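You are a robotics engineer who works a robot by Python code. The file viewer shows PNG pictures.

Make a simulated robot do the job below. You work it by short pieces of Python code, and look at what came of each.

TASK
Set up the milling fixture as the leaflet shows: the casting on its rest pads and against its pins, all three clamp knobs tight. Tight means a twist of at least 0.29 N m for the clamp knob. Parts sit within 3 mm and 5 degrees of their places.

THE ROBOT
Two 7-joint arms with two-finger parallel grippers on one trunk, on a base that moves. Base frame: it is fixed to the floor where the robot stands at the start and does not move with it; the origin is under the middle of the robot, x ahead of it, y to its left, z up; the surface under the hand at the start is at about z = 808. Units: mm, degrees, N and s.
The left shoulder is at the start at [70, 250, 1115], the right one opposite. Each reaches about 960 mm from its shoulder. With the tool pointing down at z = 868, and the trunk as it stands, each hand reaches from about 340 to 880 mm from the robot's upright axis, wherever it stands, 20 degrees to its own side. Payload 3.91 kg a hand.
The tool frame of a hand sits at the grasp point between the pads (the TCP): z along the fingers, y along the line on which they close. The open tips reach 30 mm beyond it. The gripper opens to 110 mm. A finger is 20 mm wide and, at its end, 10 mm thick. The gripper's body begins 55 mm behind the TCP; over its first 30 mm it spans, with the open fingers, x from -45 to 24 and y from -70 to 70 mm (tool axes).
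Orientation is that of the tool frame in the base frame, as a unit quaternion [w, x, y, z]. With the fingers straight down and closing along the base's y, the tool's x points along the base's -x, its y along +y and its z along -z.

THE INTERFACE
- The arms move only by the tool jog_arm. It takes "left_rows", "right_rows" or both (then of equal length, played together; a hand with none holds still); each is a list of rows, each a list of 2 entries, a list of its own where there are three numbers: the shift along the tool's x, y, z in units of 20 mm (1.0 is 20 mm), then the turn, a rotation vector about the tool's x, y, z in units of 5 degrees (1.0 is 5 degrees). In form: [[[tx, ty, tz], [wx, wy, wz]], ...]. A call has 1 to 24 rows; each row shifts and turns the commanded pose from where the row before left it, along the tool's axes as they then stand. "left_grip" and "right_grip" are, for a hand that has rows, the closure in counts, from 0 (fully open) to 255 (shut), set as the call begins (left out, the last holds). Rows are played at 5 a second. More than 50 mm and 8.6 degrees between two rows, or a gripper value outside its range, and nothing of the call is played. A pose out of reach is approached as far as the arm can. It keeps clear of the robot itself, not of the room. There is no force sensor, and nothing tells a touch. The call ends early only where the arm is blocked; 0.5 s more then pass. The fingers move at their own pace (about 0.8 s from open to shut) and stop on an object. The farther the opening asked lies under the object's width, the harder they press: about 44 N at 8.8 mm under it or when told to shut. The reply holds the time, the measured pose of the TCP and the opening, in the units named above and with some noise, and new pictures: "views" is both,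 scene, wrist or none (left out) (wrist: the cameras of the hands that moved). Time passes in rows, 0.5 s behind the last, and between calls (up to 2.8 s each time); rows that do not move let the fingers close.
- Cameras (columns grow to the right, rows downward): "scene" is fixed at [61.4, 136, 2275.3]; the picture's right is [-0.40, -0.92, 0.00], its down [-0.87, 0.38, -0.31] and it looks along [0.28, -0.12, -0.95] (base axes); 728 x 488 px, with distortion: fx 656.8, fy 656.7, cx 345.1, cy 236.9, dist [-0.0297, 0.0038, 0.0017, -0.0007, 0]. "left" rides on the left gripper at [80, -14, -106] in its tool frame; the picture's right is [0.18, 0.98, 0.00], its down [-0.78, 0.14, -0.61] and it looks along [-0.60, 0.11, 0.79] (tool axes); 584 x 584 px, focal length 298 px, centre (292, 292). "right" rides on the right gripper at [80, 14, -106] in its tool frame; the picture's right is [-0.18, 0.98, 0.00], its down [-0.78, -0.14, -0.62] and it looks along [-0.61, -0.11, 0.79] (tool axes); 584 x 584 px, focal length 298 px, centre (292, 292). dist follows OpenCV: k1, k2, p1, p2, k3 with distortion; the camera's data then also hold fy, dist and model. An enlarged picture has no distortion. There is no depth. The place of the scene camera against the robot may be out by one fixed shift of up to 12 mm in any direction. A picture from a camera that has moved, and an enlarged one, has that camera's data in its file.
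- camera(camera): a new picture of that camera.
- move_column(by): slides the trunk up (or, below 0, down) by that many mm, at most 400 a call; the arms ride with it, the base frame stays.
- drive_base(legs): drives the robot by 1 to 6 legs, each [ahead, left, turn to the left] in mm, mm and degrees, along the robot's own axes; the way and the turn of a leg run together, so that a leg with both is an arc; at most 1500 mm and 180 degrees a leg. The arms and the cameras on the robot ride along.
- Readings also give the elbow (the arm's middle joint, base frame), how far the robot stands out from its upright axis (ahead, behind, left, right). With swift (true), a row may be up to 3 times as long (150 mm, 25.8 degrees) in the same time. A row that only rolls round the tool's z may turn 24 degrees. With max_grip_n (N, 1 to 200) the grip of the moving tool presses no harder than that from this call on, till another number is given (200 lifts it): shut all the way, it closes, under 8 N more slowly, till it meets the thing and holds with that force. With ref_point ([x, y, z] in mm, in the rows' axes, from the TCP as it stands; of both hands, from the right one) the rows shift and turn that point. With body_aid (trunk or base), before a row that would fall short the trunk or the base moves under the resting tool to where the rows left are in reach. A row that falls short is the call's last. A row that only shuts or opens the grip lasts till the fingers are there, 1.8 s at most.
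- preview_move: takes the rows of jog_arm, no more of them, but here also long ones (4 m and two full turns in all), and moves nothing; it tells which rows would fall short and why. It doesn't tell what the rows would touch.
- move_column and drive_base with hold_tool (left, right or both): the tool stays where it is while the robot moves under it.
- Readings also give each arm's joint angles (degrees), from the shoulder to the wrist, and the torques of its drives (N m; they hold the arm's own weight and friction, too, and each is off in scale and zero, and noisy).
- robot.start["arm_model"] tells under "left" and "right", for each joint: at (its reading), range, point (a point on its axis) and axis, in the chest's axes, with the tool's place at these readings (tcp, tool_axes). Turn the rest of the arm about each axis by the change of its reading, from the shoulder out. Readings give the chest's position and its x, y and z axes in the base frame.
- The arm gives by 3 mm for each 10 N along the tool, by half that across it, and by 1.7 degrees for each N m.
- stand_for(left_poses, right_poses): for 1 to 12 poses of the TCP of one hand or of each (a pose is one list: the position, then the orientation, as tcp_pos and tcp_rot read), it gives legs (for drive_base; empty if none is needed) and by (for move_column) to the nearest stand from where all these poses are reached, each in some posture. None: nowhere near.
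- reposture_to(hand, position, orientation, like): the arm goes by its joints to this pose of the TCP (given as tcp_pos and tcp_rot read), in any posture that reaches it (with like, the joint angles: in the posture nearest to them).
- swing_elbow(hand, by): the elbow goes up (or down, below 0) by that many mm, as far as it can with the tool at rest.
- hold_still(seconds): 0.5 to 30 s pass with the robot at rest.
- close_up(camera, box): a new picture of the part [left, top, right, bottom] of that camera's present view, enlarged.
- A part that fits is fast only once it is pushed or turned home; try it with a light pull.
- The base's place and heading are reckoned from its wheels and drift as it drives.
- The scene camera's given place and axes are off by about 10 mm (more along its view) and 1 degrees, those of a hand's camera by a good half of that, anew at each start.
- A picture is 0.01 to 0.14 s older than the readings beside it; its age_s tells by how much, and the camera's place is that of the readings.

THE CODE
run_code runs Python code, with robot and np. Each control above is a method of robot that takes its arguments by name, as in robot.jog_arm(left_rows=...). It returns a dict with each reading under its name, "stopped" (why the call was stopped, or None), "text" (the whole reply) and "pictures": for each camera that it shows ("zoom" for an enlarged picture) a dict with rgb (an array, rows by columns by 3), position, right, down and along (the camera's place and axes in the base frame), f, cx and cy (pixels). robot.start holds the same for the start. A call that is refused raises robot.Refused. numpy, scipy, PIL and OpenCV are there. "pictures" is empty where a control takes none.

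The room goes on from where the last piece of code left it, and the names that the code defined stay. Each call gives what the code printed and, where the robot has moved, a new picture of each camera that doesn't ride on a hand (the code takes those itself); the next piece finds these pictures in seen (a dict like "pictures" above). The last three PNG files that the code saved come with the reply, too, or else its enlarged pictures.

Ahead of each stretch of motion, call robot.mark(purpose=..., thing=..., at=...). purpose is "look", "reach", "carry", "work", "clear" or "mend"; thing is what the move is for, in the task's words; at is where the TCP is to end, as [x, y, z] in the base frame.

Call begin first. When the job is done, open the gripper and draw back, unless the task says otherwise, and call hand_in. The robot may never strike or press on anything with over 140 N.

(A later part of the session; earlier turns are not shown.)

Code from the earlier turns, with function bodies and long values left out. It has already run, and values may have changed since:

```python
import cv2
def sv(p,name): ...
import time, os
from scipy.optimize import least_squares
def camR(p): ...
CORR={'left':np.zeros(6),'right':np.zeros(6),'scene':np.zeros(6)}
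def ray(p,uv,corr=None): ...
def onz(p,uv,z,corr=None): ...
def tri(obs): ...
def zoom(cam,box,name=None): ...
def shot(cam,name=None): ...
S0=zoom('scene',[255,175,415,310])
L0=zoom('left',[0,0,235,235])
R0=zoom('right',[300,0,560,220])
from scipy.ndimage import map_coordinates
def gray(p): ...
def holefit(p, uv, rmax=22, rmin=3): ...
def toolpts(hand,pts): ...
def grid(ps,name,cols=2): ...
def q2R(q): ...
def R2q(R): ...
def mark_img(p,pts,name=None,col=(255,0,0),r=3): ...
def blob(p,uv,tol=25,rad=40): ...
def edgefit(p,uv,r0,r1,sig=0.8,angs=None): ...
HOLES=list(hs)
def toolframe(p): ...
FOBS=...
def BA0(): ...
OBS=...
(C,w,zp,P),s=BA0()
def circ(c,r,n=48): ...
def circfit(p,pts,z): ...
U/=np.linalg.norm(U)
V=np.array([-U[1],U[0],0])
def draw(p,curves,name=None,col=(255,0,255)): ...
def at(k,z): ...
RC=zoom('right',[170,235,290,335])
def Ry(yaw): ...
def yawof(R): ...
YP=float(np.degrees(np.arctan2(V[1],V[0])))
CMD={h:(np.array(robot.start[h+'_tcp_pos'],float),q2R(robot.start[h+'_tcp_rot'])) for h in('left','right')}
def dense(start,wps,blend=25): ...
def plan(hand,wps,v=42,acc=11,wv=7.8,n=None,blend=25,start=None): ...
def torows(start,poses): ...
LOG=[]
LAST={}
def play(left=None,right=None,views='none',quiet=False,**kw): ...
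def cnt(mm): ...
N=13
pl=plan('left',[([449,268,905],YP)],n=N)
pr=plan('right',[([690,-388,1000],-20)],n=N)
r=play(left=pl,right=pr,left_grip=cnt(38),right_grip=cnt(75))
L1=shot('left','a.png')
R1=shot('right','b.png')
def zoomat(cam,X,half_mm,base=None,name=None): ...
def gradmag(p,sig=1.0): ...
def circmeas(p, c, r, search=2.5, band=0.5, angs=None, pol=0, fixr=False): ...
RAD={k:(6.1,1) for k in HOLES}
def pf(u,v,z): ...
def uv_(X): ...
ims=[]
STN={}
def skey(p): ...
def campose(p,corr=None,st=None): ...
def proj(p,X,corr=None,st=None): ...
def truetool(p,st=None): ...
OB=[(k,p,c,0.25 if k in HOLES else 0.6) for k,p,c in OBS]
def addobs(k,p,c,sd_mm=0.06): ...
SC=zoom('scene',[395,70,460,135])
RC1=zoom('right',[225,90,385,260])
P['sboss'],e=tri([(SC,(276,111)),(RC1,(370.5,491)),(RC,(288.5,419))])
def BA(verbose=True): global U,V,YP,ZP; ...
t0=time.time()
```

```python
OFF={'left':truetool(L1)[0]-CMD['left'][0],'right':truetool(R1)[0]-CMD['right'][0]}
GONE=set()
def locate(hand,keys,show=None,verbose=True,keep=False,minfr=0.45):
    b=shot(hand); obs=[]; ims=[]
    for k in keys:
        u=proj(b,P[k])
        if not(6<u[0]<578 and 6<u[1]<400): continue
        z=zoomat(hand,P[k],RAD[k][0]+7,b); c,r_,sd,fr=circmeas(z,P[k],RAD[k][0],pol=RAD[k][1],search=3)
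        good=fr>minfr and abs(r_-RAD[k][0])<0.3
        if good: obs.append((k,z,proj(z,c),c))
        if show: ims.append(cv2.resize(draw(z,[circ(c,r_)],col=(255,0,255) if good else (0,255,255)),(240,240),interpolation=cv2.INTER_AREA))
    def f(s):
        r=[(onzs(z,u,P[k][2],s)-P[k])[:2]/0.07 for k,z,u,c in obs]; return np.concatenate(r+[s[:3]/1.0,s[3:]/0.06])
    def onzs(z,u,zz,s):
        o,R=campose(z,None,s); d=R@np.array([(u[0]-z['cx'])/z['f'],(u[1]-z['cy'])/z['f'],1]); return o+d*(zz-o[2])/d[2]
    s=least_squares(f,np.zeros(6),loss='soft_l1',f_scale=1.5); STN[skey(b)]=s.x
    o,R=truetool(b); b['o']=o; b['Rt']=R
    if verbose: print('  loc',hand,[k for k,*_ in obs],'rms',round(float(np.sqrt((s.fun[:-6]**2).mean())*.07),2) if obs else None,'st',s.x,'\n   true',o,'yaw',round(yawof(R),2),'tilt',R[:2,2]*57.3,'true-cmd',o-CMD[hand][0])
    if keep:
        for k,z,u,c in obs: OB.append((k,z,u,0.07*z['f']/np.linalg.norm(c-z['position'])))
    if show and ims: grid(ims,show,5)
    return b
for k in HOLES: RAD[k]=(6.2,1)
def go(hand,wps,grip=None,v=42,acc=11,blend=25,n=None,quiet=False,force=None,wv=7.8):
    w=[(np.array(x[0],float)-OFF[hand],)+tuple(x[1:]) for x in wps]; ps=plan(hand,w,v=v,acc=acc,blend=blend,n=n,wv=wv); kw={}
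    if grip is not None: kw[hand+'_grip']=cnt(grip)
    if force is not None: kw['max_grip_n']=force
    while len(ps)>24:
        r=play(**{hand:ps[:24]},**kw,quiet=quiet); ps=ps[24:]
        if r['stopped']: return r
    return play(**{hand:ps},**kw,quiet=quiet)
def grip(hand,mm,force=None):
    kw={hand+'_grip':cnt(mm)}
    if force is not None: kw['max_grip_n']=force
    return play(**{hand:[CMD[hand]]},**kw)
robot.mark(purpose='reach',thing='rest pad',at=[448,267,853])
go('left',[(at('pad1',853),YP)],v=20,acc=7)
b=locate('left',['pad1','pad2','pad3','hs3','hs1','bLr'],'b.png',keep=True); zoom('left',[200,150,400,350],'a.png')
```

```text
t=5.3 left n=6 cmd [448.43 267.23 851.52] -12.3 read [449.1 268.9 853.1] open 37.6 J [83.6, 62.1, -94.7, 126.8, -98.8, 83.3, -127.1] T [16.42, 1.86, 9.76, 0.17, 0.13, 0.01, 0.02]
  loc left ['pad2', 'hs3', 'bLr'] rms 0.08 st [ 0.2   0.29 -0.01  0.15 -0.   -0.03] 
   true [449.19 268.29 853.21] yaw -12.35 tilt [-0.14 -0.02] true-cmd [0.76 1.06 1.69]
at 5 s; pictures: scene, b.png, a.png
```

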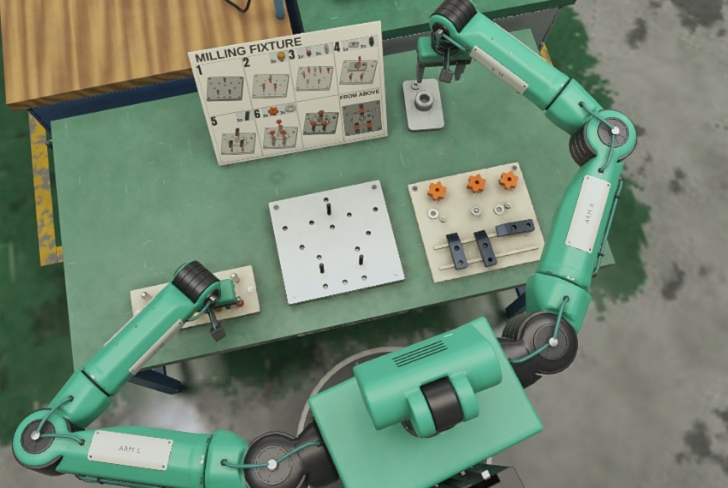

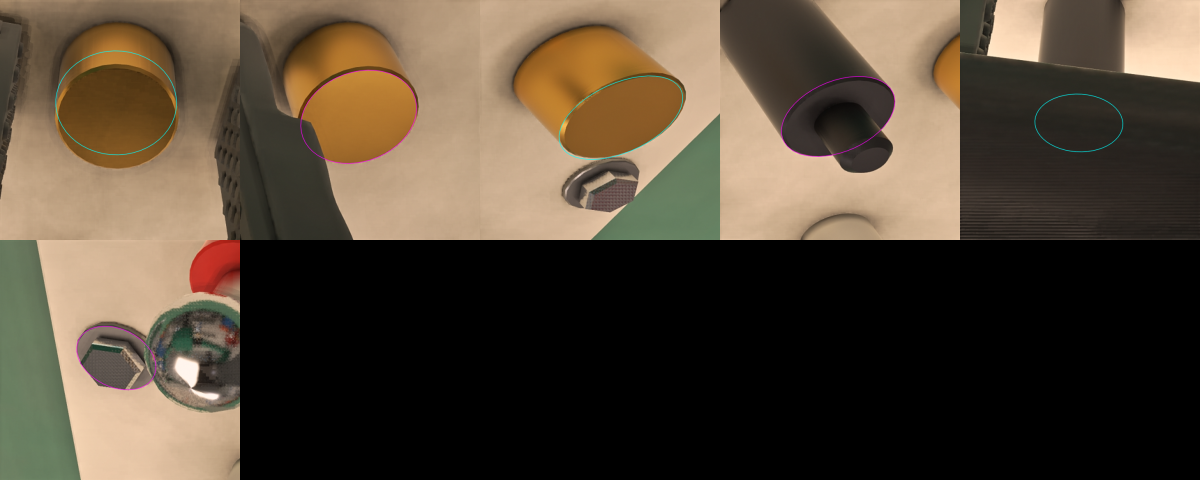

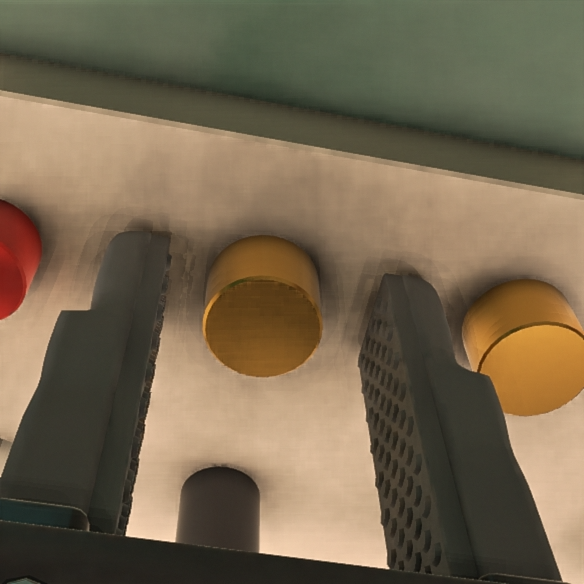

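```python
for k in('pad1','pad2','pad3'): RAD[k]=(10.0,0)
OFF['left']=b['o']-CMD['left'][0]
go('left',[(at('pad1',853),YP)],grip=0,n=1)
g=grip('left',0) if LAST['left_opening']>23 else None
b=locate('left',['pad2','pad3','hs3','bLr'])
z=zoomat('left',P['pad1'],18,b); c,r_,sd,fr=circmeas(z,P['pad1'],10.0); print(c,r_,sd,fr,'in tool',b['Rt'].T@(c-b['o'])); draw(z,[circ(c,r_)],'a.png')
```

```text
t=5.9 left n=1 cmd [447.53 266.24 851.31] -12.3 read [447.9 267.5 852.7] open 19.5 J [83.5, 62.1, -94.7, 127.1, -98.8, 83.4, -126.7] T [16.51, 2.48, 9.58, 0.88, 0.28, 0.11, 0.21]
  loc left ['pad2', 'pad3', 'hs3', 'bLr'] rms 0.12 st [ 0.62  0.5   0.1   0.07  0.01 -0.08] 
   true [447.72 267.11 853.26] yaw -12.46 tilt [ 0.02 -0.15] true-cmd [0.19 0.87 1.94]
[447.54 267.35 834.04] 9.986936736558741 0.03587252111937705 0.6666666666666666 in tool [ 0.24  0.24 19.22]
at 6 s; pictures: scene, a.png
```

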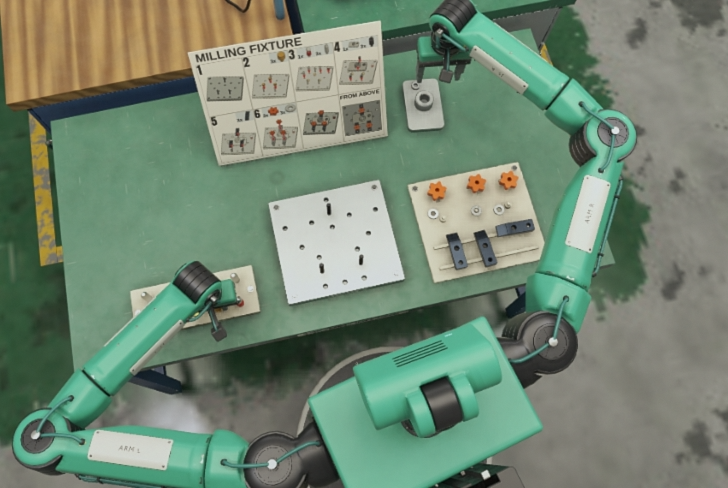

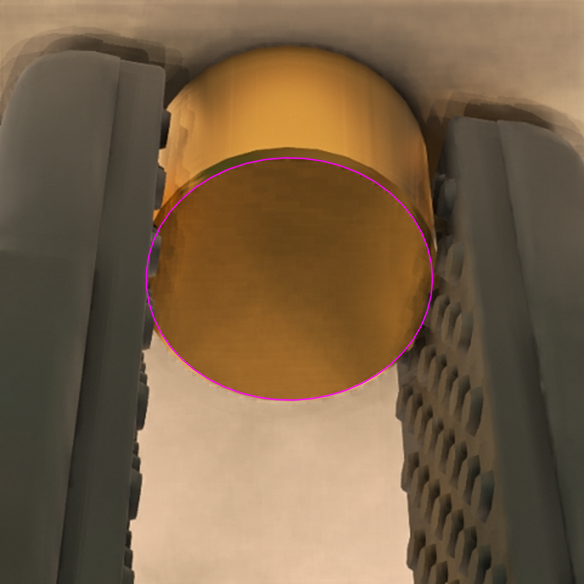

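```python
OFF['left']=np.array([0.2,0.5,1.7])
robot.mark(purpose='carry',thing='rest pad',at=[460,14,858])
go('left',[(at('pad1',940),YP,45),(at('padL',940),YP,45),(at('padL',879),YP)])
b=locate('left',['padR','padF','sideL','sideR','heelL','nearM','heelR','pinL','pinR','farL'],'b.png',keep=True)
def held(hand,b,tool_c,r,name=None,search=2.0,pol=0,half=None,band=0.5,fixr=False):
    X=b['o']+b['Rt']@np.array(tool_c,float); z=zoomat(hand,X,half or r+12,b); c,r_,sd,fr=circmeas(z,X,r,search=search,pol=pol,band=band,fixr=fixr)
    t=b['Rt'].T@(c-b['o']); print('  held',c,'r',round(r_,2),'fr',round(fr,2),'in tool',t)
    if name: draw(z,[circ(c,r_)],name)
    return c,t,z
c,t,z=held('left',b,[.2,.2,19.2],10,half=26); print(c-P['padL'])
draw(z,[circ(c,10),circ(P['padL'],6.2),circ(c-[0,0,15],10.5),circ(c-[0,0,25],5)],'a.png')
```

```text
t=9.6 left n=13 cmd [459.92  13.56 877.3 ] -12.3 read [459.1  13.7 877.4] open 0.0 J [88.0, 22.6, -94.4, 114.1, -93.9, 85.9, -100.6] T [23.41, 0.41, 9.74, -0.3, 0.1, -0.08, 0.05]
  loc left ['padR', 'padF', 'sideL', 'sideR', 'heelL', 'nearM', 'heelR', 'pinR', 'farL'] rms 0.01 st [-0.69 -0.89 -0.1  -0.06 -0.01 -0.03] 
   true [459.78  14.07 878.02] yaw -12.42 tilt [-0.19 -0.04] true-cmd [-0.14  0.5   0.72]
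  held [457.68  16.02 858.82] r 9.96 fr 0.36 in tool [ 2.42  1.48 19.21]
[-2.45  1.95 35.77]
at 10 s; pictures: scene, b.png, a.png
```

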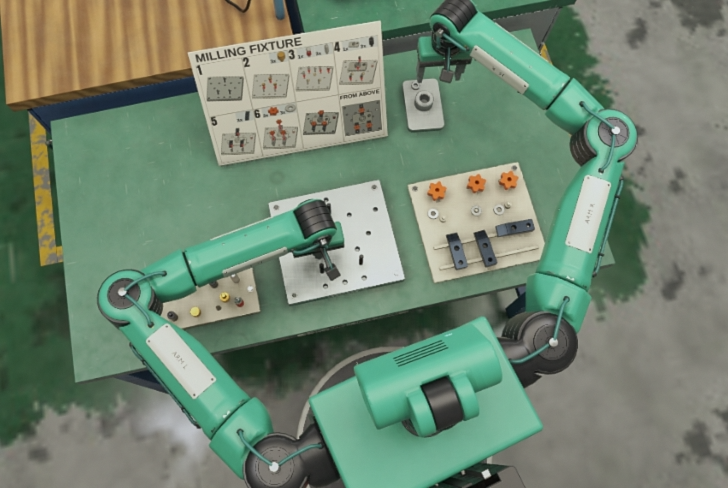

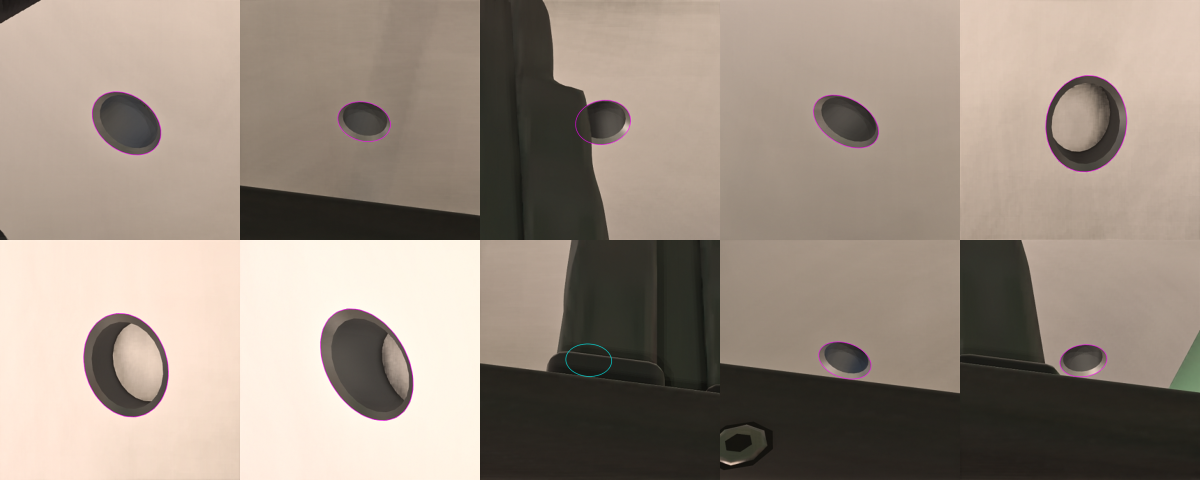

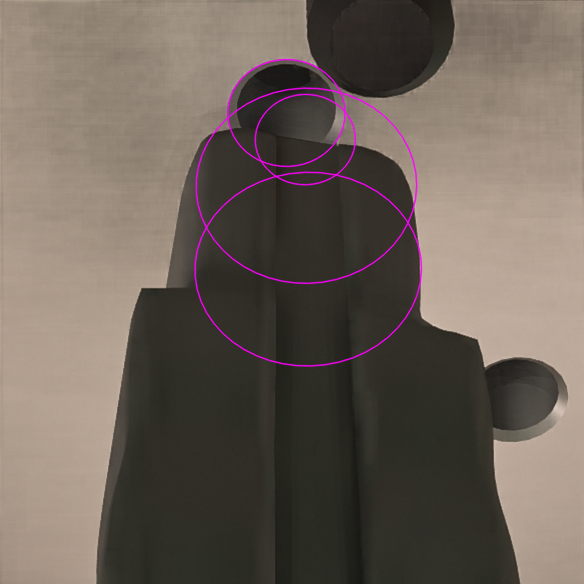

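```python
zoom('scene',[125,255,290,350],'a.png'); shot('left','b.png'); zoom('scene',[200,275,262,320],'c.png')
print(LOG[-1][0]['text'])
```

```text
t: 9.6
left_tcp_pos: [459.1, 13.7, 877.4]
left_tcp_rot: [0.0, 0.108, 0.994, 0.0]
left_opening: 0.0
left_joint angles: [88.0, 22.6, -94.4, 114.1, -93.9, 85.9, -100.6]
left_joint torques: [23.41, 0.41, 9.74, -0.3, 0.1, -0.08, 0.05]
left_elbow: [445.6, 386.9, 1099.0]
right_tcp_pos: [690.7, -389.8, 1004.0]
right_tcp_rot: [-0.001, 0.173, 0.985, 0.001]
right_opening: 75.0
right_joint angles: [100.3, 48.3, -93.9, 74.8, -84.5, 95.3, -133.5]
right_joint torques: [32.12, -1.17, 12.33, -0.7, 0.02, 0.12, 0.04]
right_elbow: [347.0, -536.7, 1161.8]
left joints allow a turn about the tool's z of: [70.0, -280.0]
trunk travel left (down, up): [-550.0, 390.0]
robot x, y, heading: [1.9, 0.8, -0.2]
stands out: [742.0, 290.0, 449.0, 608.0]
chest position: [3.1, -1.9, 1111.3]
chest axes: [[1.0, 0.0, -0.0043], [0.0, 1.0, 0.0011], [0.0043, -0.0011, 1.0]]
at 10 s; pictures: a.png, b.png, c.png
```

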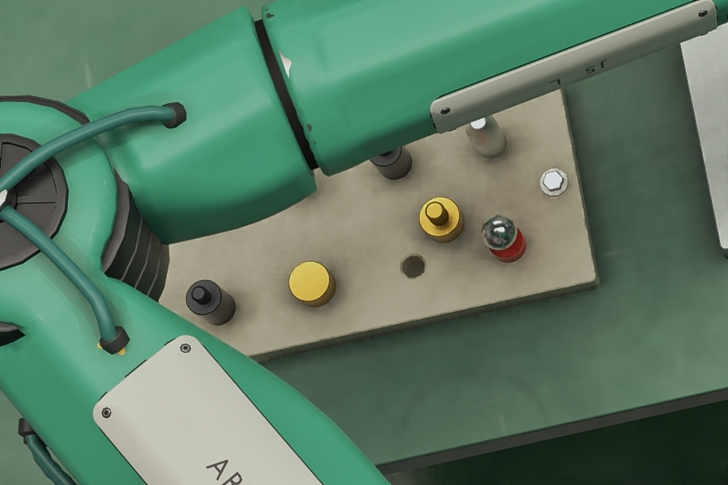

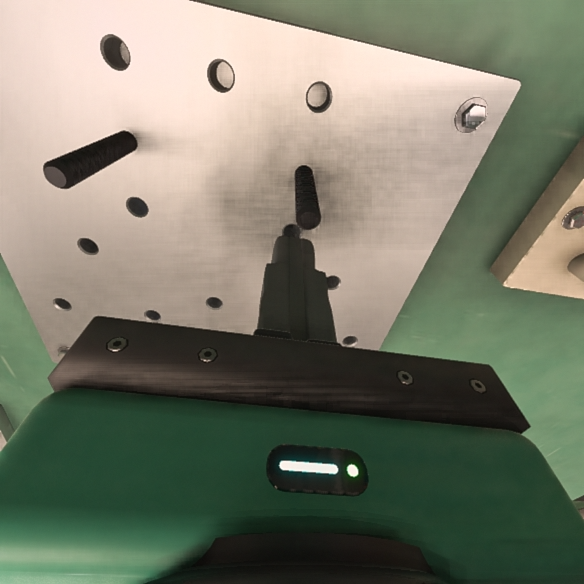

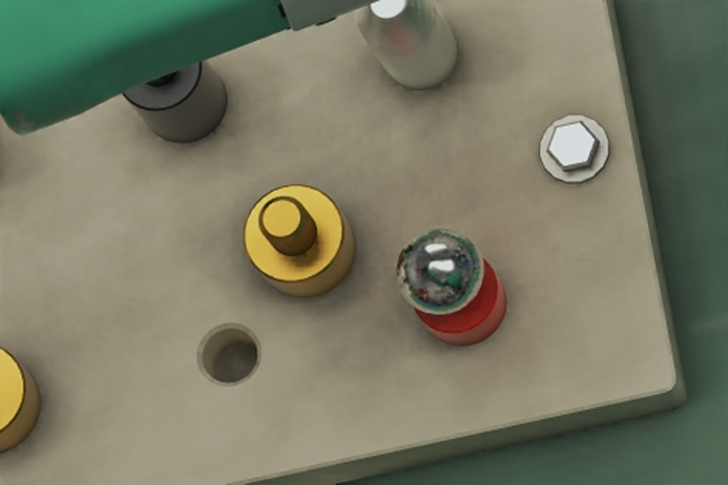

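```python
zs=zoom('scene',[212,280,250,312])
c0,r0,sd,fr=circmeas(zs,at('pad1',818.5),7.2,search=2,band=1.0); print('hole',c0,r0,fr)
for zt in (817,818,819,820): print(zt,onz(zs,proj(zs,c0),zt)-P['pad1'])
zs2=zoom('scene',[200,275,262,320])
cb=onz(zs2,(293,233),833.5); cb,rb,sd,fr=circmeas(zs,cb,10.0,band=.6); print('body',cb,uv_(cb),rb,fr)
ct=onz(zs2,(281,217),846); ct,rt,sd,fr=circmeas(zs,ct,4.0,band=.8); print('stem',ct,rt,fr)
for zt in range(843,850): print(zt,onz(zs,proj(zs,ct),zt)-cb)
draw(zs,[circ(c0,r0),circ(cb,rb),circ(ct,rt),circ(np.r_[cb[:2],818.5],10.5)],'a.png')
z=zoomat('left',P['heelL'],10,b); draw(z,[circ(P['heelL']-[0,0,d],5.2) for d in (1,12,14,16)],'b.png')
c,r_,sd,fr=circmeas(z,P['heelL']-[0,0,1],5.2,search=0,band=.4); print('bore',r_,fr)
```

```text
hole [448.69 267.22 818.5 ] 6.369761974861061 0.5277777777777778
817 [  0.81   0.05 -17.04]
818 [  0.54  -0.04 -16.04]
819 [  0.27  -0.12 -15.04]
820 [  0.01  -0.21 -14.04]
body [462.52 244.43 833.5 ] [-270.57   23.29  833.5 ] 9.96637417582923 1.0
stem [462.95 244.57 846.  ] 3.823554684531943 0.8472222222222222
843 [1.28 0.36 9.5 ]
844 [ 1.    0.29 10.5 ]
845 [ 0.72  0.22 11.5 ]
846 [ 0.43  0.15 12.5 ]
847 [ 0.15  0.07 13.5 ]
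848 [-0.13 -0.   14.5 ]
849 [-0.41 -0.07 15.5 ]
bore 5.268040721732871 0.9305555555555556
at 10 s; pictures: a.png, b.png
```

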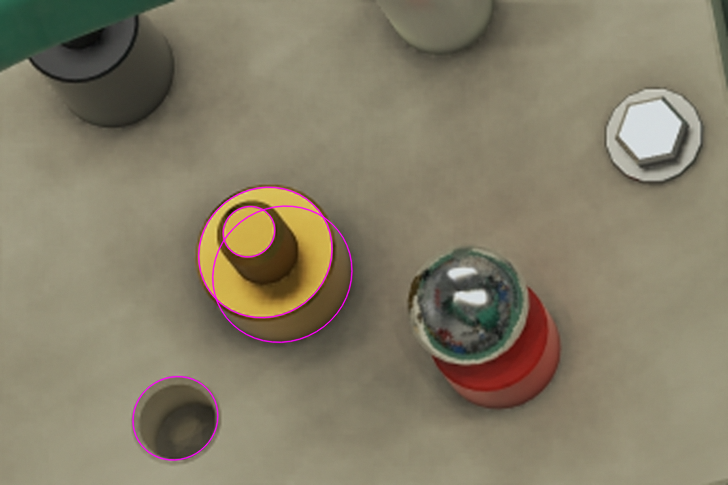

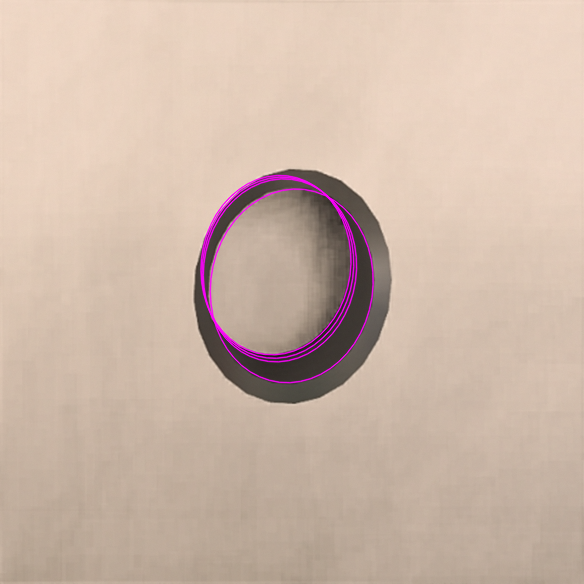

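```python
ZT=819.0
P['flip']=np.r_[cb[:2]+[-0.1,-0.05],834.0]; RAD['flip']=(10.0,0)
P['th1']=np.r_[P['pad1'][:2],ZT]; RAD['th1']=(6.5,0)
OFF['left']=np.array([0.5,0.9,1.7])
robot.mark(purpose='reach',thing='rest pad',at=[459,316,851])
go('left',[(at('padL',930),YP,35),(at('pad2',930),YP,45),(at('pad2',852),YP)],grip=36)
b=locate('left',['pad2','pad3','hs3','flip','th1'],'b.png'); zoom('left',[200,150,400,350],'a.png')
```

```text
t=13.3 left n=14 cmd [458.44 315.18 850.3 ] -12.3 read [458.1 317.4 850.4] open 36.0 J [82.2, 67.8, -93.7, 124.0, -98.6, 82.5, -135.5] T [16.97, 1.8, 10.37, -0.23, 0.09, 0.15, 0.03]
  loc left ['pad2', 'pad3', 'hs3', 'flip', 'th1'] rms 0.1 st [-0.2   0.5   0.21 -0.03 -0.02  0.08] 
   true [458.63 316.26 850.85] yaw -12.42 tilt [-0.09 -0.08] true-cmd [0.19 1.08 0.55]
at 13 s; pictures: scene, b.png, a.png
```

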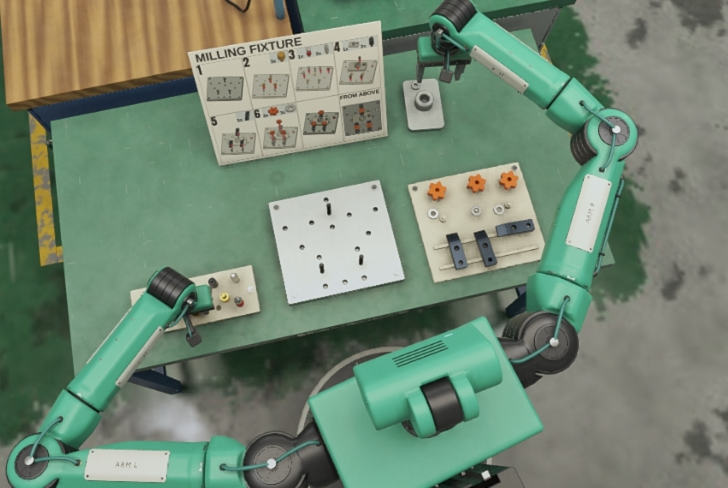

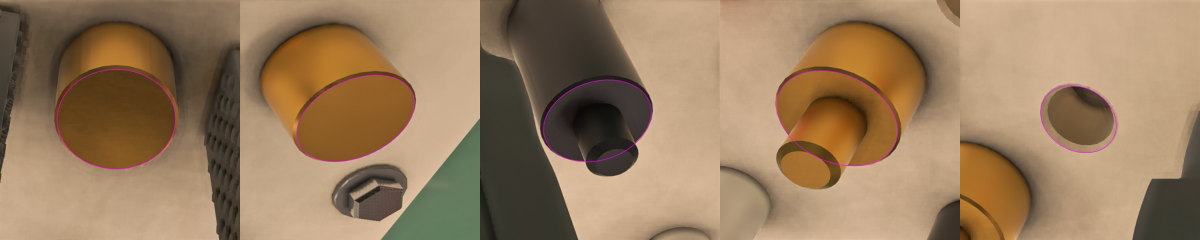

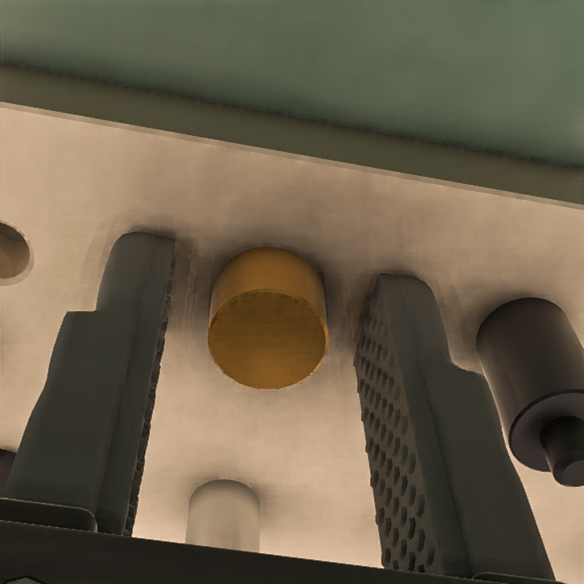

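```python
OFF['left']=b['o']-CMD['left'][0]
grip('left',0,force=30)
b=locate('left',['pad3','hs3','flip','th1']); c,t,z1=held('left',b,[0,0,b['o'][2]-834.04],10,half=24)
robot.mark(purpose='carry',thing='rest pad',at=[460,14,855])
go('left',[(b['o']+[0,0,20],YP)],v=5,acc=4)
b=locate('left',['pad3','hs3','flip','th1']); c,t,z2=held('left',b,t,10,half=24)
grid([z1,z2],'a.png')
```

```text
t=14.8 left n=1 cmd [458.44 315.18 850.3 ] -12.3 read [457.7 317.9 850.9] open 19.8 J [82.2, 68.0, -93.6, 124.3, -99.0, 82.5, -135.3] T [15.98, 2.43, 10.36, 0.17, 0.06, 0.03, 0.07]
  loc left ['pad3', 'hs3', 'flip', 'th1'] rms 0.13 st [ 1.49  0.6   0.08  0.04 -0.03  0.04] 
   true [458.35 316.75 851.46] yaw -12.41 tilt [ 0.15 -0.  ] true-cmd [-0.09  1.57  1.16]
  held [459.26 316.81 834.04] r 10.01 fr 0.57 in tool [-0.83  0.24 17.42]
t=16.3 left n=6 cmd [458.16 315.68 870.9 ] -12.3 read [458.1 316.4 871.3] open 19.8 J [83.8, 68.2, -92.0, 124.9, -96.7, 84.7, -135.4] T [16.07, 3.13, 9.87, -0.37, 0.21, 0.11, 0.0]
  loc left ['pad3', 'hs3', 'flip', 'th1'] rms 0.08 st [ 0.95  0.26  0.4   0.02 -0.03  0.01] 
   true [458.58 316.19 872.17] yaw -12.39 tilt [0.29 0.04] true-cmd [0.42 0.51 1.27]
  held [459.58 316.14 854.76] r 10.09 fr 0.6 in tool [-0.9   0.14 17.42]
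at 16 s; pictures: scene, a.png
```

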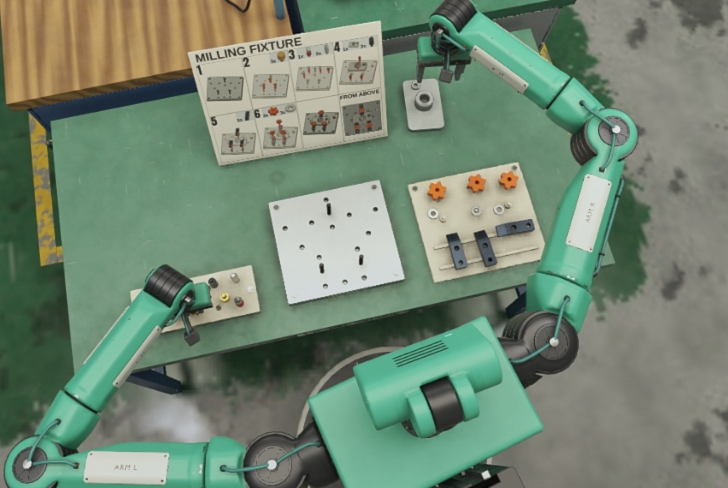

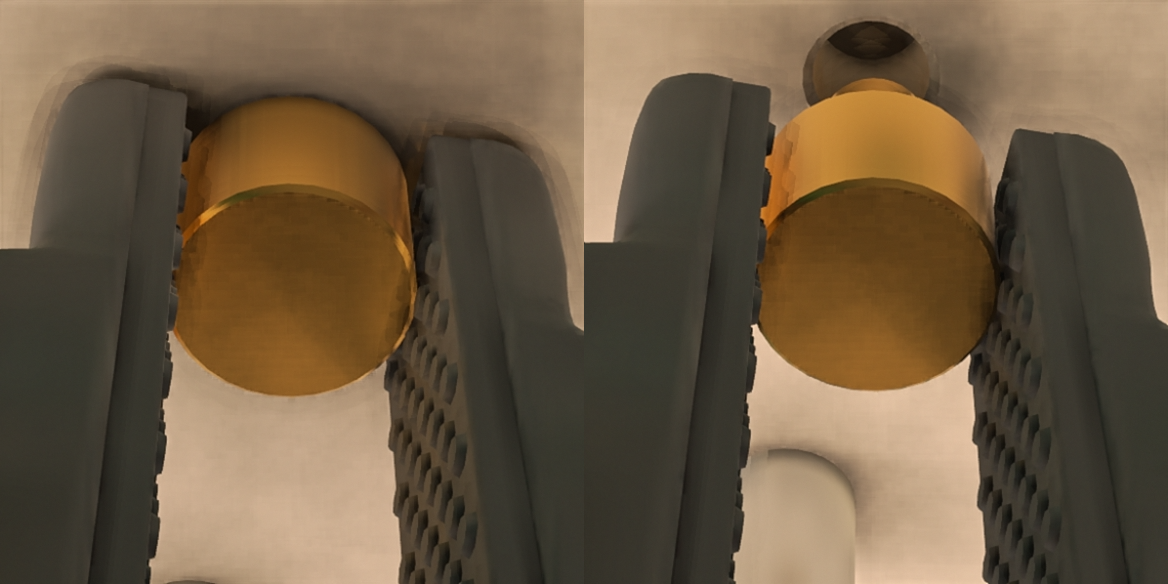

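```python
HT=t.copy()
def tcp_for(X,tool_c,yaw): return np.array(X,float)-Ry(yaw)@np.array(tool_c,float)
OFF['left']=np.array([0.0,0.5,0.9])
tg=tcp_for(at('padL',ZP+4+29),HT,YP); print(tg)
go('left',[(np.r_[b['o'][:2],930],YP,35),(np.r_[tg[:2],930],YP,40),(tg,YP)],v=36,acc=8)
PLK=['padR','padF','sideL','sideR','heelL','nearM','heelR','pinR','farL']
b=locate('left',PLK,keep=True); c,t,z=held('left',b,HT,10,half=26); print(c-P['padL'])
draw(z,[circ(c,10),circ(P['padL'],6.2),circ(c-[0,0,14.5],10.5),circ(c-[0,0,28],5)],'a.png')
```

```text
[459.21  14.12 873.47]
t=20.5 left n=16 cmd [459.21  13.62 872.57] -12.3 read [457.4  14.7 874.1] open 0.0 J [86.7, 22.7, -94.1, 114.4, -95.6, 86.4, -100.2] T [24.12, 1.16, 10.24, -0.21, 0.1, -0.07, 0.07]
  loc left ['padR', 'padF', 'sideL', 'sideR', 'heelL', 'nearM', 'heelR', 'pinR', 'farL'] rms 0.02 st [-0.13  1.04 -0.58  0.04  0.05 -0.02] 
   true [458.33  14.99 874.69] yaw -12.38 tilt [0.28 0.08] true-cmd [-0.88  1.36  2.12]
  held [457.87  13.2  857.28] r 10.02 fr 0.28 in tool [ 0.14 -1.88 17.41]
[-2.26 -0.86 34.23]
at 21 s; pictures: scene, a.png
```

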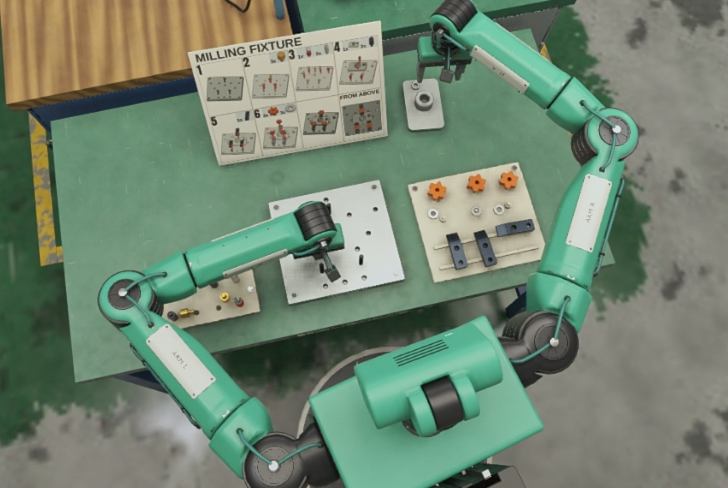

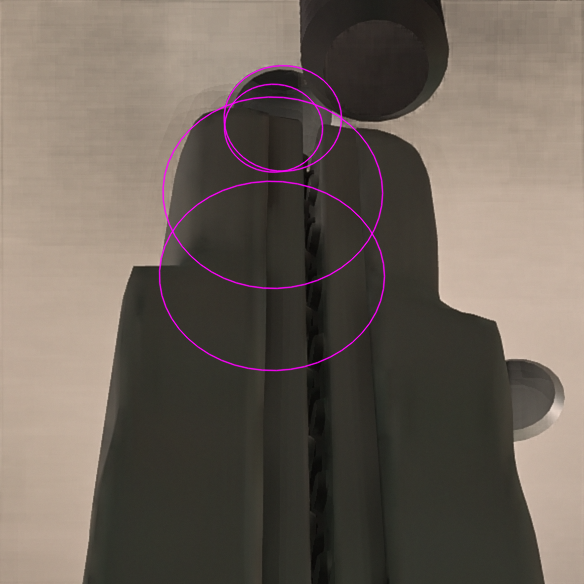

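```python
zoom('scene',[160,280,250,335],'a.png'); zoom('left',[230,200,360,350],'b.png')
for r,_ in LOG: print(r['t'],r['left_opening'],r['left_joint torques'],r['stopped'],[l for l in r['text'].split('\n') if not l.startswith(('left_','right_','chest','trunk','robot','stands','t:'))])
```

```text
3.8 37.6 [17.76, 0.86, 9.64, -0.87, 0.19, 0.15, -0.03] None ["left joints allow a turn about the tool's z of: [40.0, -300.0]", "right joints allow a turn about the tool's z of: [300.0, -30.0]"]
5.3 37.6 [16.42, 1.86, 9.76, 0.17, 0.13, 0.01, 0.02] None ["left joints allow a turn about the tool's z of: [40.0, -300.0]"]
5.9 19.5 [16.51, 2.48, 9.58, 0.88, 0.28, 0.11, 0.21] None ["left joints allow a turn about the tool's z of: [40.0, -300.0]"]
9.6 0.0 [23.41, 0.41, 9.74, -0.3, 0.1, -0.08, 0.05] None ["left joints allow a turn about the tool's z of: [70.0, -280.0]"]
13.3 36.0 [16.97, 1.8, 10.37, -0.23, 0.09, 0.15, 0.03] None ["left joints allow a turn about the tool's z of: [30.0, -300.0]"]
14.8 19.8 [15.98, 2.43, 10.36, 0.17, 0.06, 0.03, 0.07] None ["left joints allow a turn about the tool's z of: [30.0, -300.0]"]
16.3 19.8 [16.07, 3.13, 9.87, -0.37, 0.21, 0.11, 0.0] None ["left joints allow a turn about the tool's z of: [30.0, -300.0]"]
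20.5 0.0 [24.12, 1.16, 10.24, -0.21, 0.1, -0.07, 0.07] None ["left joints allow a turn about the tool's z of: [70.0, -280.0]"]
at 21 s; pictures: a.png, b.png
```

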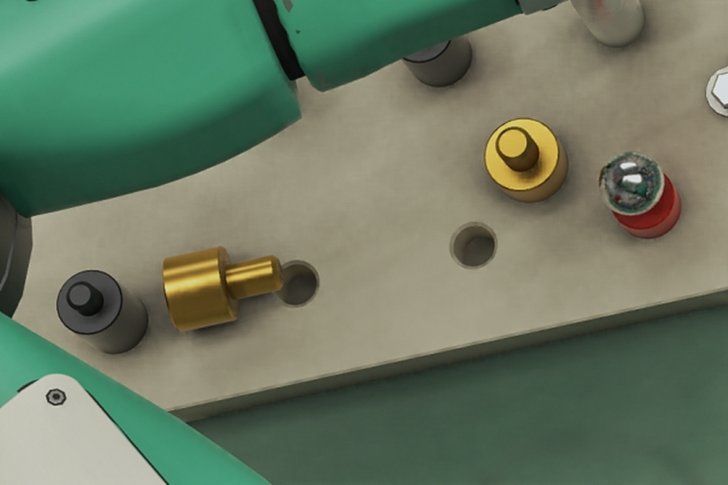

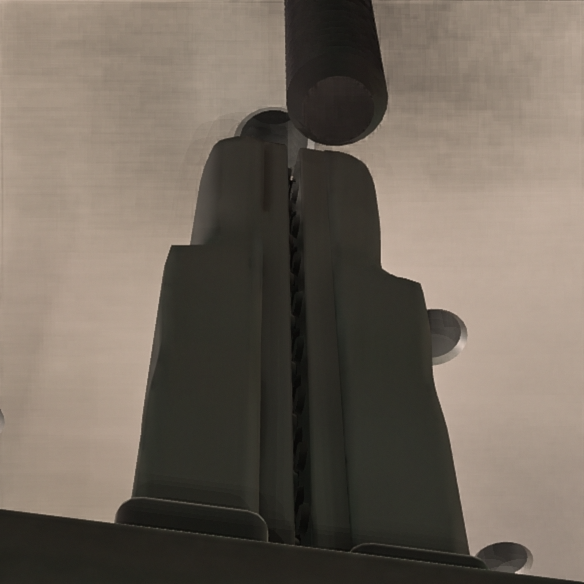

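```python
F0=zoom('left',[270,212,322,264]); 
def tipsdraw(p,op,g,w):
    o,R=toolframe(p); return proj(p,np.array([o+R@[sx*w,sy*(op/2+g),30] for sx in(1,-1) for sy in(-1,1)]),None,np.zeros(6))
print(tipsdraw(F0,0,0,9.63)); print(tipsdraw(z2,19.8,0,9.63))
grid([mark_img(F0,tipsdraw(F0,0,0,9.63)),mark_img(z2,tipsdraw(z2,19.8,0,9.63))],'a.png')
FR3=zoom('right',[190,230,250,290]); FR4=zoom('right',[345,205,405,265])
print(tipsdraw(FR3,75,0,9.63),tipsdraw(FR4,75,0,9.63))
grid([mark_img(FR3,tipsdraw(FR3,75,0,9.63)),mark_img(FR4,tipsdraw(FR4,75,0,9.63))],'b.png')
```

```text
[[285.28 286.6 ]
 [285.28 286.6 ]
 [212.4  629.89]
 [212.4  629.89]]
[[193.8   88.52]
 [424.13 126.55]
 [161.82 279.04]
 [376.54 311.88]]
[[ 341.64  145.71]
 [1696.63  -81.59]
 [ 444.19  422.84]
 [1707.25  225.71]] [[-1167.06   389.01]
 [  187.93   161.71]
 [-1064.51   666.14]
 [  198.55   469.01]]
at 21 s; pictures: a.png, b.png
```

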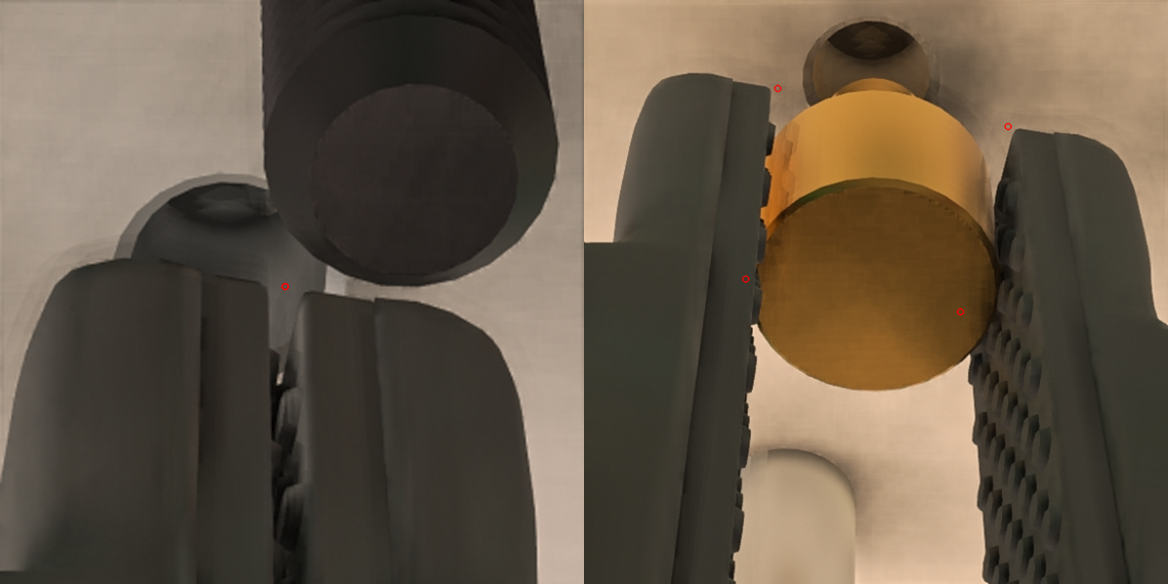

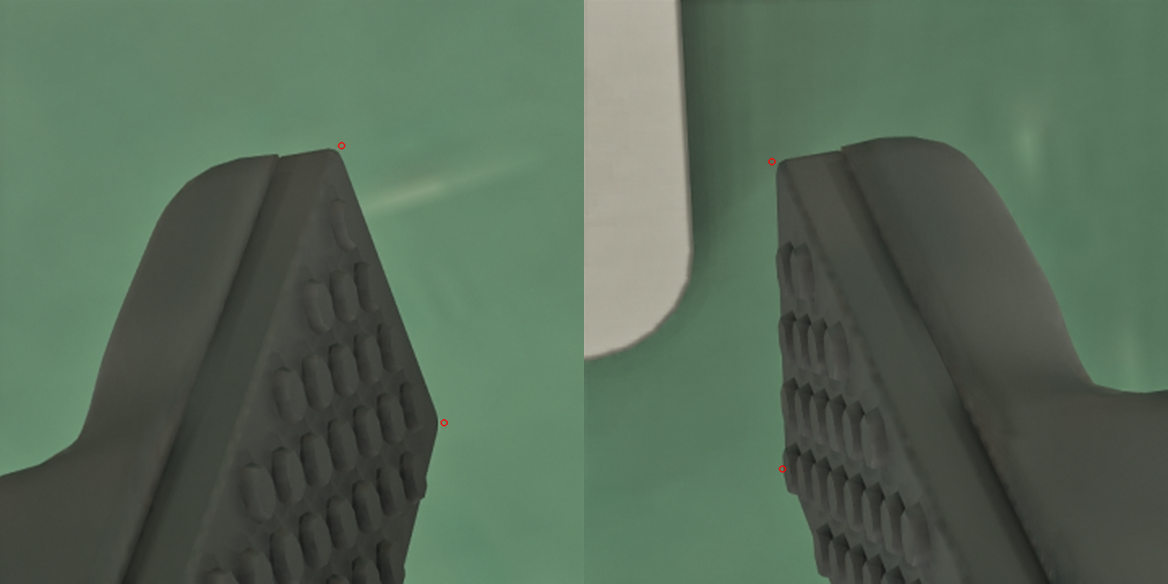

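```python
FOBS=[(p,(s[0],s[1],110. if p['cam']=='left' else 109.9),c) for p,s,c in FOBS]
FOBS+=[(F0,(1,-1,0.),(267,284)),(F0,(1,1,0.),(300,290)),(FR3,(1,-1,75.),(338,148)),(FR3,(-1,-1,75.),(439,421)),(FR4,(1,1,75.),(192,161))]
def BA(verbose=True):
    names=sorted({o[0] for o in OB}); sts=sorted({skey(o[1]) for o in OB if o[1]['cam']!='scene'})
    groups={}
    for k,p,c,sd in OB:
        g=groups.setdefault(skey(p),[p,[],[],[]]); g[1].append(names.index(k)); g[2].append((c-[p['cx'],p['cy']])/p['f']); g[3].append(sd/p['f'])
    groups=[(dict(g[0],f=1.,cx=0.,cy=0.),np.array(g[1]),np.array(g[2]),np.array(g[3])[:,None],sts.index(skey(g[0])) if g[0]['cam']!='scene' else None) for g in groups.values()]
    P0=np.array([P[k] for k in names]); n0=21+6*len(sts); ix=lambda k:names.index(k)
    TF={id(p):toolframe(p) for p,s,c in FOBS}
    def f(x):
        C={'left':x[0:6],'right':x[6:12],'scene':x[12:18]}; w,zp,gg=x[18:21]; S=x[21:n0].reshape(-1,6); X=x[n0:].reshape(-1,3); r=[]
        for p,i,c,sd,si in groups: r.append(((proj(p,X[i],C[p['cam']],None if si is None else S[si])-c)/sd).ravel())
        for p,s,c in FOBS:
            o,R=TF[id(p)]; r.append((proj(p,o+R@[s[0]*w,s[1]*(s[2]/2+gg),30],C[p['cam']],np.zeros(6))-c)/2.5)
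        r.append((X[[ix(k) for k in HOLES],2]-zp)/.03)
        for g in (('pad1','pad2','pad3'),('pin1','pin2','pin3'),('hs1','hs2','hs3'),('studL','studR','studF')): z=X[[ix(k) for k in g],2]; r.append((z[1:]-z[0])/.1)
        for h in('left','right'): r+=[C[h][:3]/4,C[h][3:]/0.5]
        r+=[C['scene'][:3]/12,C['scene'][3:],[(w-9.8)/.3],(S[:,:3]/.7).ravel(),(S[:,3:]/.06).ravel(),((X-P0)/20).ravel()]
        return np.concatenate(r)
    x0=np.r_[CORR['left'],CORR['right'],CORR['scene'],9.75,P['nearM'][2],.75,np.concatenate([STN.get(s,np.zeros(6)) for s in sts]),P0.ravel()]
    s=least_squares(f,x0,loss='soft_l1',f_scale=2,x_scale='jac',max_nfev=30); x=s.x
    other={k:uv_(P[k])-[0,0,P['nearM'][2]] for k in P if k not in names}
    CORR.update({'left':x[0:6],'right':x[6:12],'scene':x[12:18]})
    for i,k in enumerate(sts): STN[k]=x[21+6*i:27+6*i]
    for i,k in enumerate(names): P[k]=x[n0+3*i:n0+3*i+3]
    global U,V,YP,ZP
    U=P['heelR']-P['heelL']+P['ball']-P['farL']; U[2]=0; U/=np.linalg.norm(U); V=np.array([-U[1],U[0],0]); YP=float(np.degrees(np.arctan2(V[1],V[0]))); ZP=x[19]
    for k,q in other.items(): P[k]=pf(q[0],q[1],q[2]+ZP)
    if verbose:
        print('cost',s.cost,len(s.fun),CORR,x[18:21],YP)
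        for k in sts: print(k[0],np.array(k[1:]),STN[k])
    return s
s=BA()
for k in P: print(k,P[k],uv_(P[k]))
```

```text
cost 21.75986980214281 476 {'left': array([-1.01,  1.46, -5.53,  0.09,  0.17, -0.03]), 'right': array([-2.05,  1.8 , -9.31, -0.76,  0.1 ,  0.22]), 'scene': array([-2.43,  3.5 ,  2.18, -0.29,  0.59,  1.14])} [  9.73 825.3    0.76] -12.269595226835037
left [ 367.9  271.4 1012.2] [-0.04  0.32  0.46  0.01 -0.01  0.  ]
left [368.1 271.7 959.4] [ 0.29  0.12  0.06  0.02  0.   -0.02]
left [ 371.7  205.1 1283.1] [-0.08 -0.35 -0.14 -0.    0.    0.02]
left [376.7  17.3 980.8] [ 0.04  0.97 -0.34  0.04  0.04  0.  ]
left [379.7  18.4 984.4] [-0.54 -0.97  0.12 -0.05 -0.03 -0.01]
right [ 379.7 -183.9 1278.8] [ 0.13  0.27 -0.53 -0.    0.    0.01]
right [ 619.  -347.7 1111.6] [ 0.22 -0.38  0.26 -0.01 -0.01 -0.  ]
bLl [512.23 435.19 820.18] [-467.77   32.37  820.18]
bLr [457.41 185.22 821.83] [-211.86   31.93  821.83]
ball [ 510.15 -153.53  825.31] [107.94 155.45 825.31]
ballc [436.12 218.24 854.28] [-239.6     4.11  854.28]
farL [556.    57.38 825.3 ] [-107.89  155.43  825.3 ]
heelF [580.35 -58.32 825.3 ] [ -0.   203.81 825.3 ]
heelL [390.76  28.94 825.3 ] [-44.98   0.01 825.3 ]
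heelR [371.63 -58.97 825.31] [ 44.99  -0.01 825.31]
hs2 [522.6  353.34 849.25] [-389.99   59.9   849.25]
hs3 [468.87 365.11 849.26] [-390.07    4.89  849.26]
ht1 [502.3  256.19 855.64] [-290.75   60.71  855.64]
ht3 [468.68 364.91 859.74] [-389.84    4.75  859.74]
k1 [ 489.11 -304.4   837.63] [259.84 166.95 837.63]
k2 [ 466.91 -398.91  837.3 ] [356.92 165.34 837.3 ]
k3 [ 441.73 -472.43  838.09] [434.1  156.36 838.09]
nearM [381.19 -15.01 825.3 ] [  0.    0.  825.3]
pad1 [447.21 267.15 836.15] [-289.75    4.54  836.15]
pad2 [457.83 315.92 836.16] [-339.66    4.56  836.16]
pad3 [479.07 413.45 836.13] [-439.47    4.59  836.13]
padF [512.98 -43.69 825.31] [  0.01 134.87 825.31]
padL [459.09  14.07 825.3 ] [-44.97  69.94 825.3 ]
padR [439.97 -73.83 825.3 ] [ 44.99  69.94 825.3 ]
pin1 [490.46 206.55 864.25] [-239.73   59.68  864.25]
pin2 [511.72 304.07 864.25] [-339.53   59.74  864.25]
pinL [542.65  -4.1  825.3 ] [-44.97 155.45 825.3 ]
pinR [523.54 -92.   825.31] [ 44.98 155.45 825.31]
sideL [497.45  40.07 825.31] [-78.53 101.9  825.31]
sideR [ 464.08 -113.45  825.31] [ 78.57 101.91 825.31]
w1 [ 446.81 -275.24  814.44] [240.34 119.42 814.44]
w2 [ 408.45 -368.46  824.31] [339.58 101.75 824.31]
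w3 [ 390.25 -422.32  814.48] [396.08  95.4  814.48]
studL [424.94  21.57 883.53] [-45.05  34.98 883.53]
studR [405.64 -66.04 883.53] [ 44.67  34.73 883.53]
studF [546.23 -50.72 883.52] [ -0.18 168.86 883.52]
hs1 [501.85 255.36 849.25] [-289.84   60.44  849.25]
pin3 [533.1  401.84 864.25] [-439.61   59.85  864.25]
boss [ 716.32 -386.34  843.33] [291.63 406.38 843.33]
sboss [ 767.82 -390.12  824.61] [284.37 457.51 824.61]
flip [461.35 244.38 836.25] [-270.5    23.21  836.25]
th1 [447.21 267.3  821.25] [-289.89    4.52  821.25]
at 21 s; pictures: none, as the robot has not moved
```

```python
ZT=P['pad1'][2]-15
P['th2']=np.r_[P['pad2'][:2],ZT]; RAD['th2']=(6.5,0); P['th3']=np.r_[P['pad3'][:2],ZT]; RAD['th3']=(6.5,0)
OFF['left']=np.array([0.2,1.0,1.2])
robot.mark(purpose='reach',thing='rest pad',at=[479,413,853])
go('left',[(at('padL',932),YP,35),(at('pad3',932),YP,45),(at('pad3',ZT+32),YP)],grip=36,force=200)
b=locate('left',['pad3','hs3','bLl','th1','th2','flip'],'b.png'); shot('left','a.png')
```

```text
t=25.1 left n=17 cmd [478.87 412.45 851.95] -12.3 read [478.7 415.3 852.8] open 36.1 J [84.9, 76.6, -95.2, 116.1, -95.7, 81.2, -152.3] T [12.9, 1.5, 12.06, -0.23, 0.07, -0.02, -0.11]
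  loc left ['pad3', 'hs3', 'th2'] rms 0.42 st [ 1.49 -0.58 -0.54 -0.29 -0.02  0.07] 
   true [478.96 414.42 853.71] yaw -12.35 tilt [-0.01 -0.38] true-cmd [0.09 1.97 1.76]
at 25 s; pictures: scene, b.png, a.png
```

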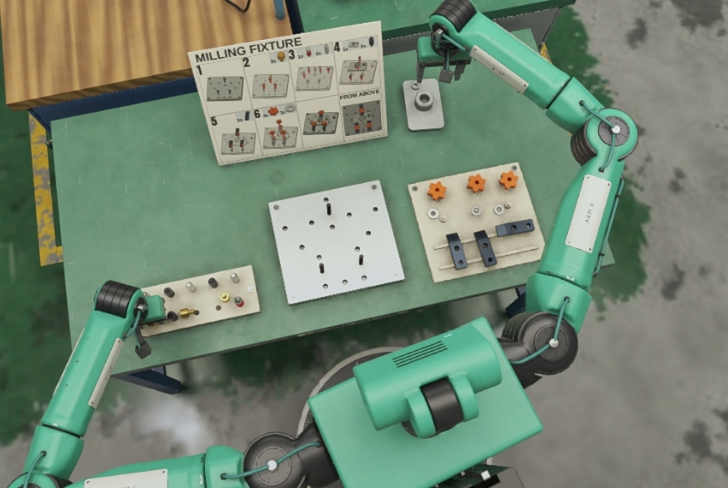

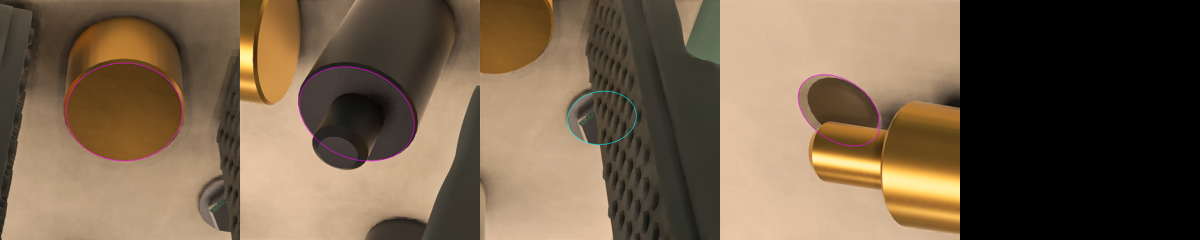

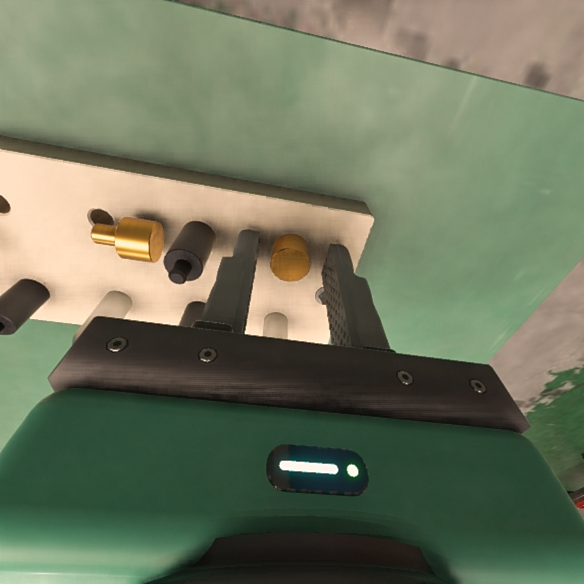

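```python
OFF['left']=b['o']-CMD['left'][0]
go('left',[(at('pad3',ZT+32),YP)],grip=0,n=1)
b=locate('left',['th2','hs3','th1']); c,t,z1=held('left',b,[0,0,b['o'][2]-P['pad3'][2]],10,half=24)
robot.mark(purpose='carry',thing='rest pad',at=[459,14,857])
go('left',[(at('pad3',ZT+32+70),YP)],v=8,acc=3)
b=locate('left',['th2','th3','th1','flip','hs2']); c,t,z2=held('left',b,t,10,half=24)
grid([z1,z2],'a.png')
```

```text
t=25.7 left n=1 cmd [478.98 411.47 851.38] -12.3 read [478.7 414.9 852.4] open 19.1 J [84.9, 76.6, -95.2, 116.1, -95.8, 81.1, -152.3] T [13.94, 1.31, 9.75, -0.26, 0.08, 0.09, 0.1]
  loc left ['th2', 'hs3'] rms 0.23 st [ 1.    0.59 -0.07 -0.79 -0.02  0.15] 
   true [478.39 415.24 853.69] yaw -12.27 tilt [-0.01 -0.91] true-cmd [-0.6   3.76  2.31]
  held [478.58 414.98 836.13] r 9.96 fr 0.6 in tool [-0.19  0.06 17.56]
t=28.4 left n=12 cmd [478.98 411.47 921.38] -12.3 read [478.6 413.3 923.2] open 19.1 J [89.8, 77.1, -89.8, 117.1, -90.2, 89.8, -152.3] T [15.48, 1.69, 10.68, -1.33, 0.19, 0.01, 0.0]
  loc left ['th2', 'th3', 'th1', 'flip', 'hs2'] rms 0.27 st [ 0.21  0.59 -1.86 -0.05  0.05  0.05] 
   true [480.11 412.6  922.68] yaw -12.31 tilt [-0.02 -0.07] true-cmd [1.13 1.13 1.3 ]
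  held [480.37 412.54 905.12] r 10.01 fr 0.68 in tool [-0.26  0.02 17.56]
at 28 s; pictures: scene, a.png
```

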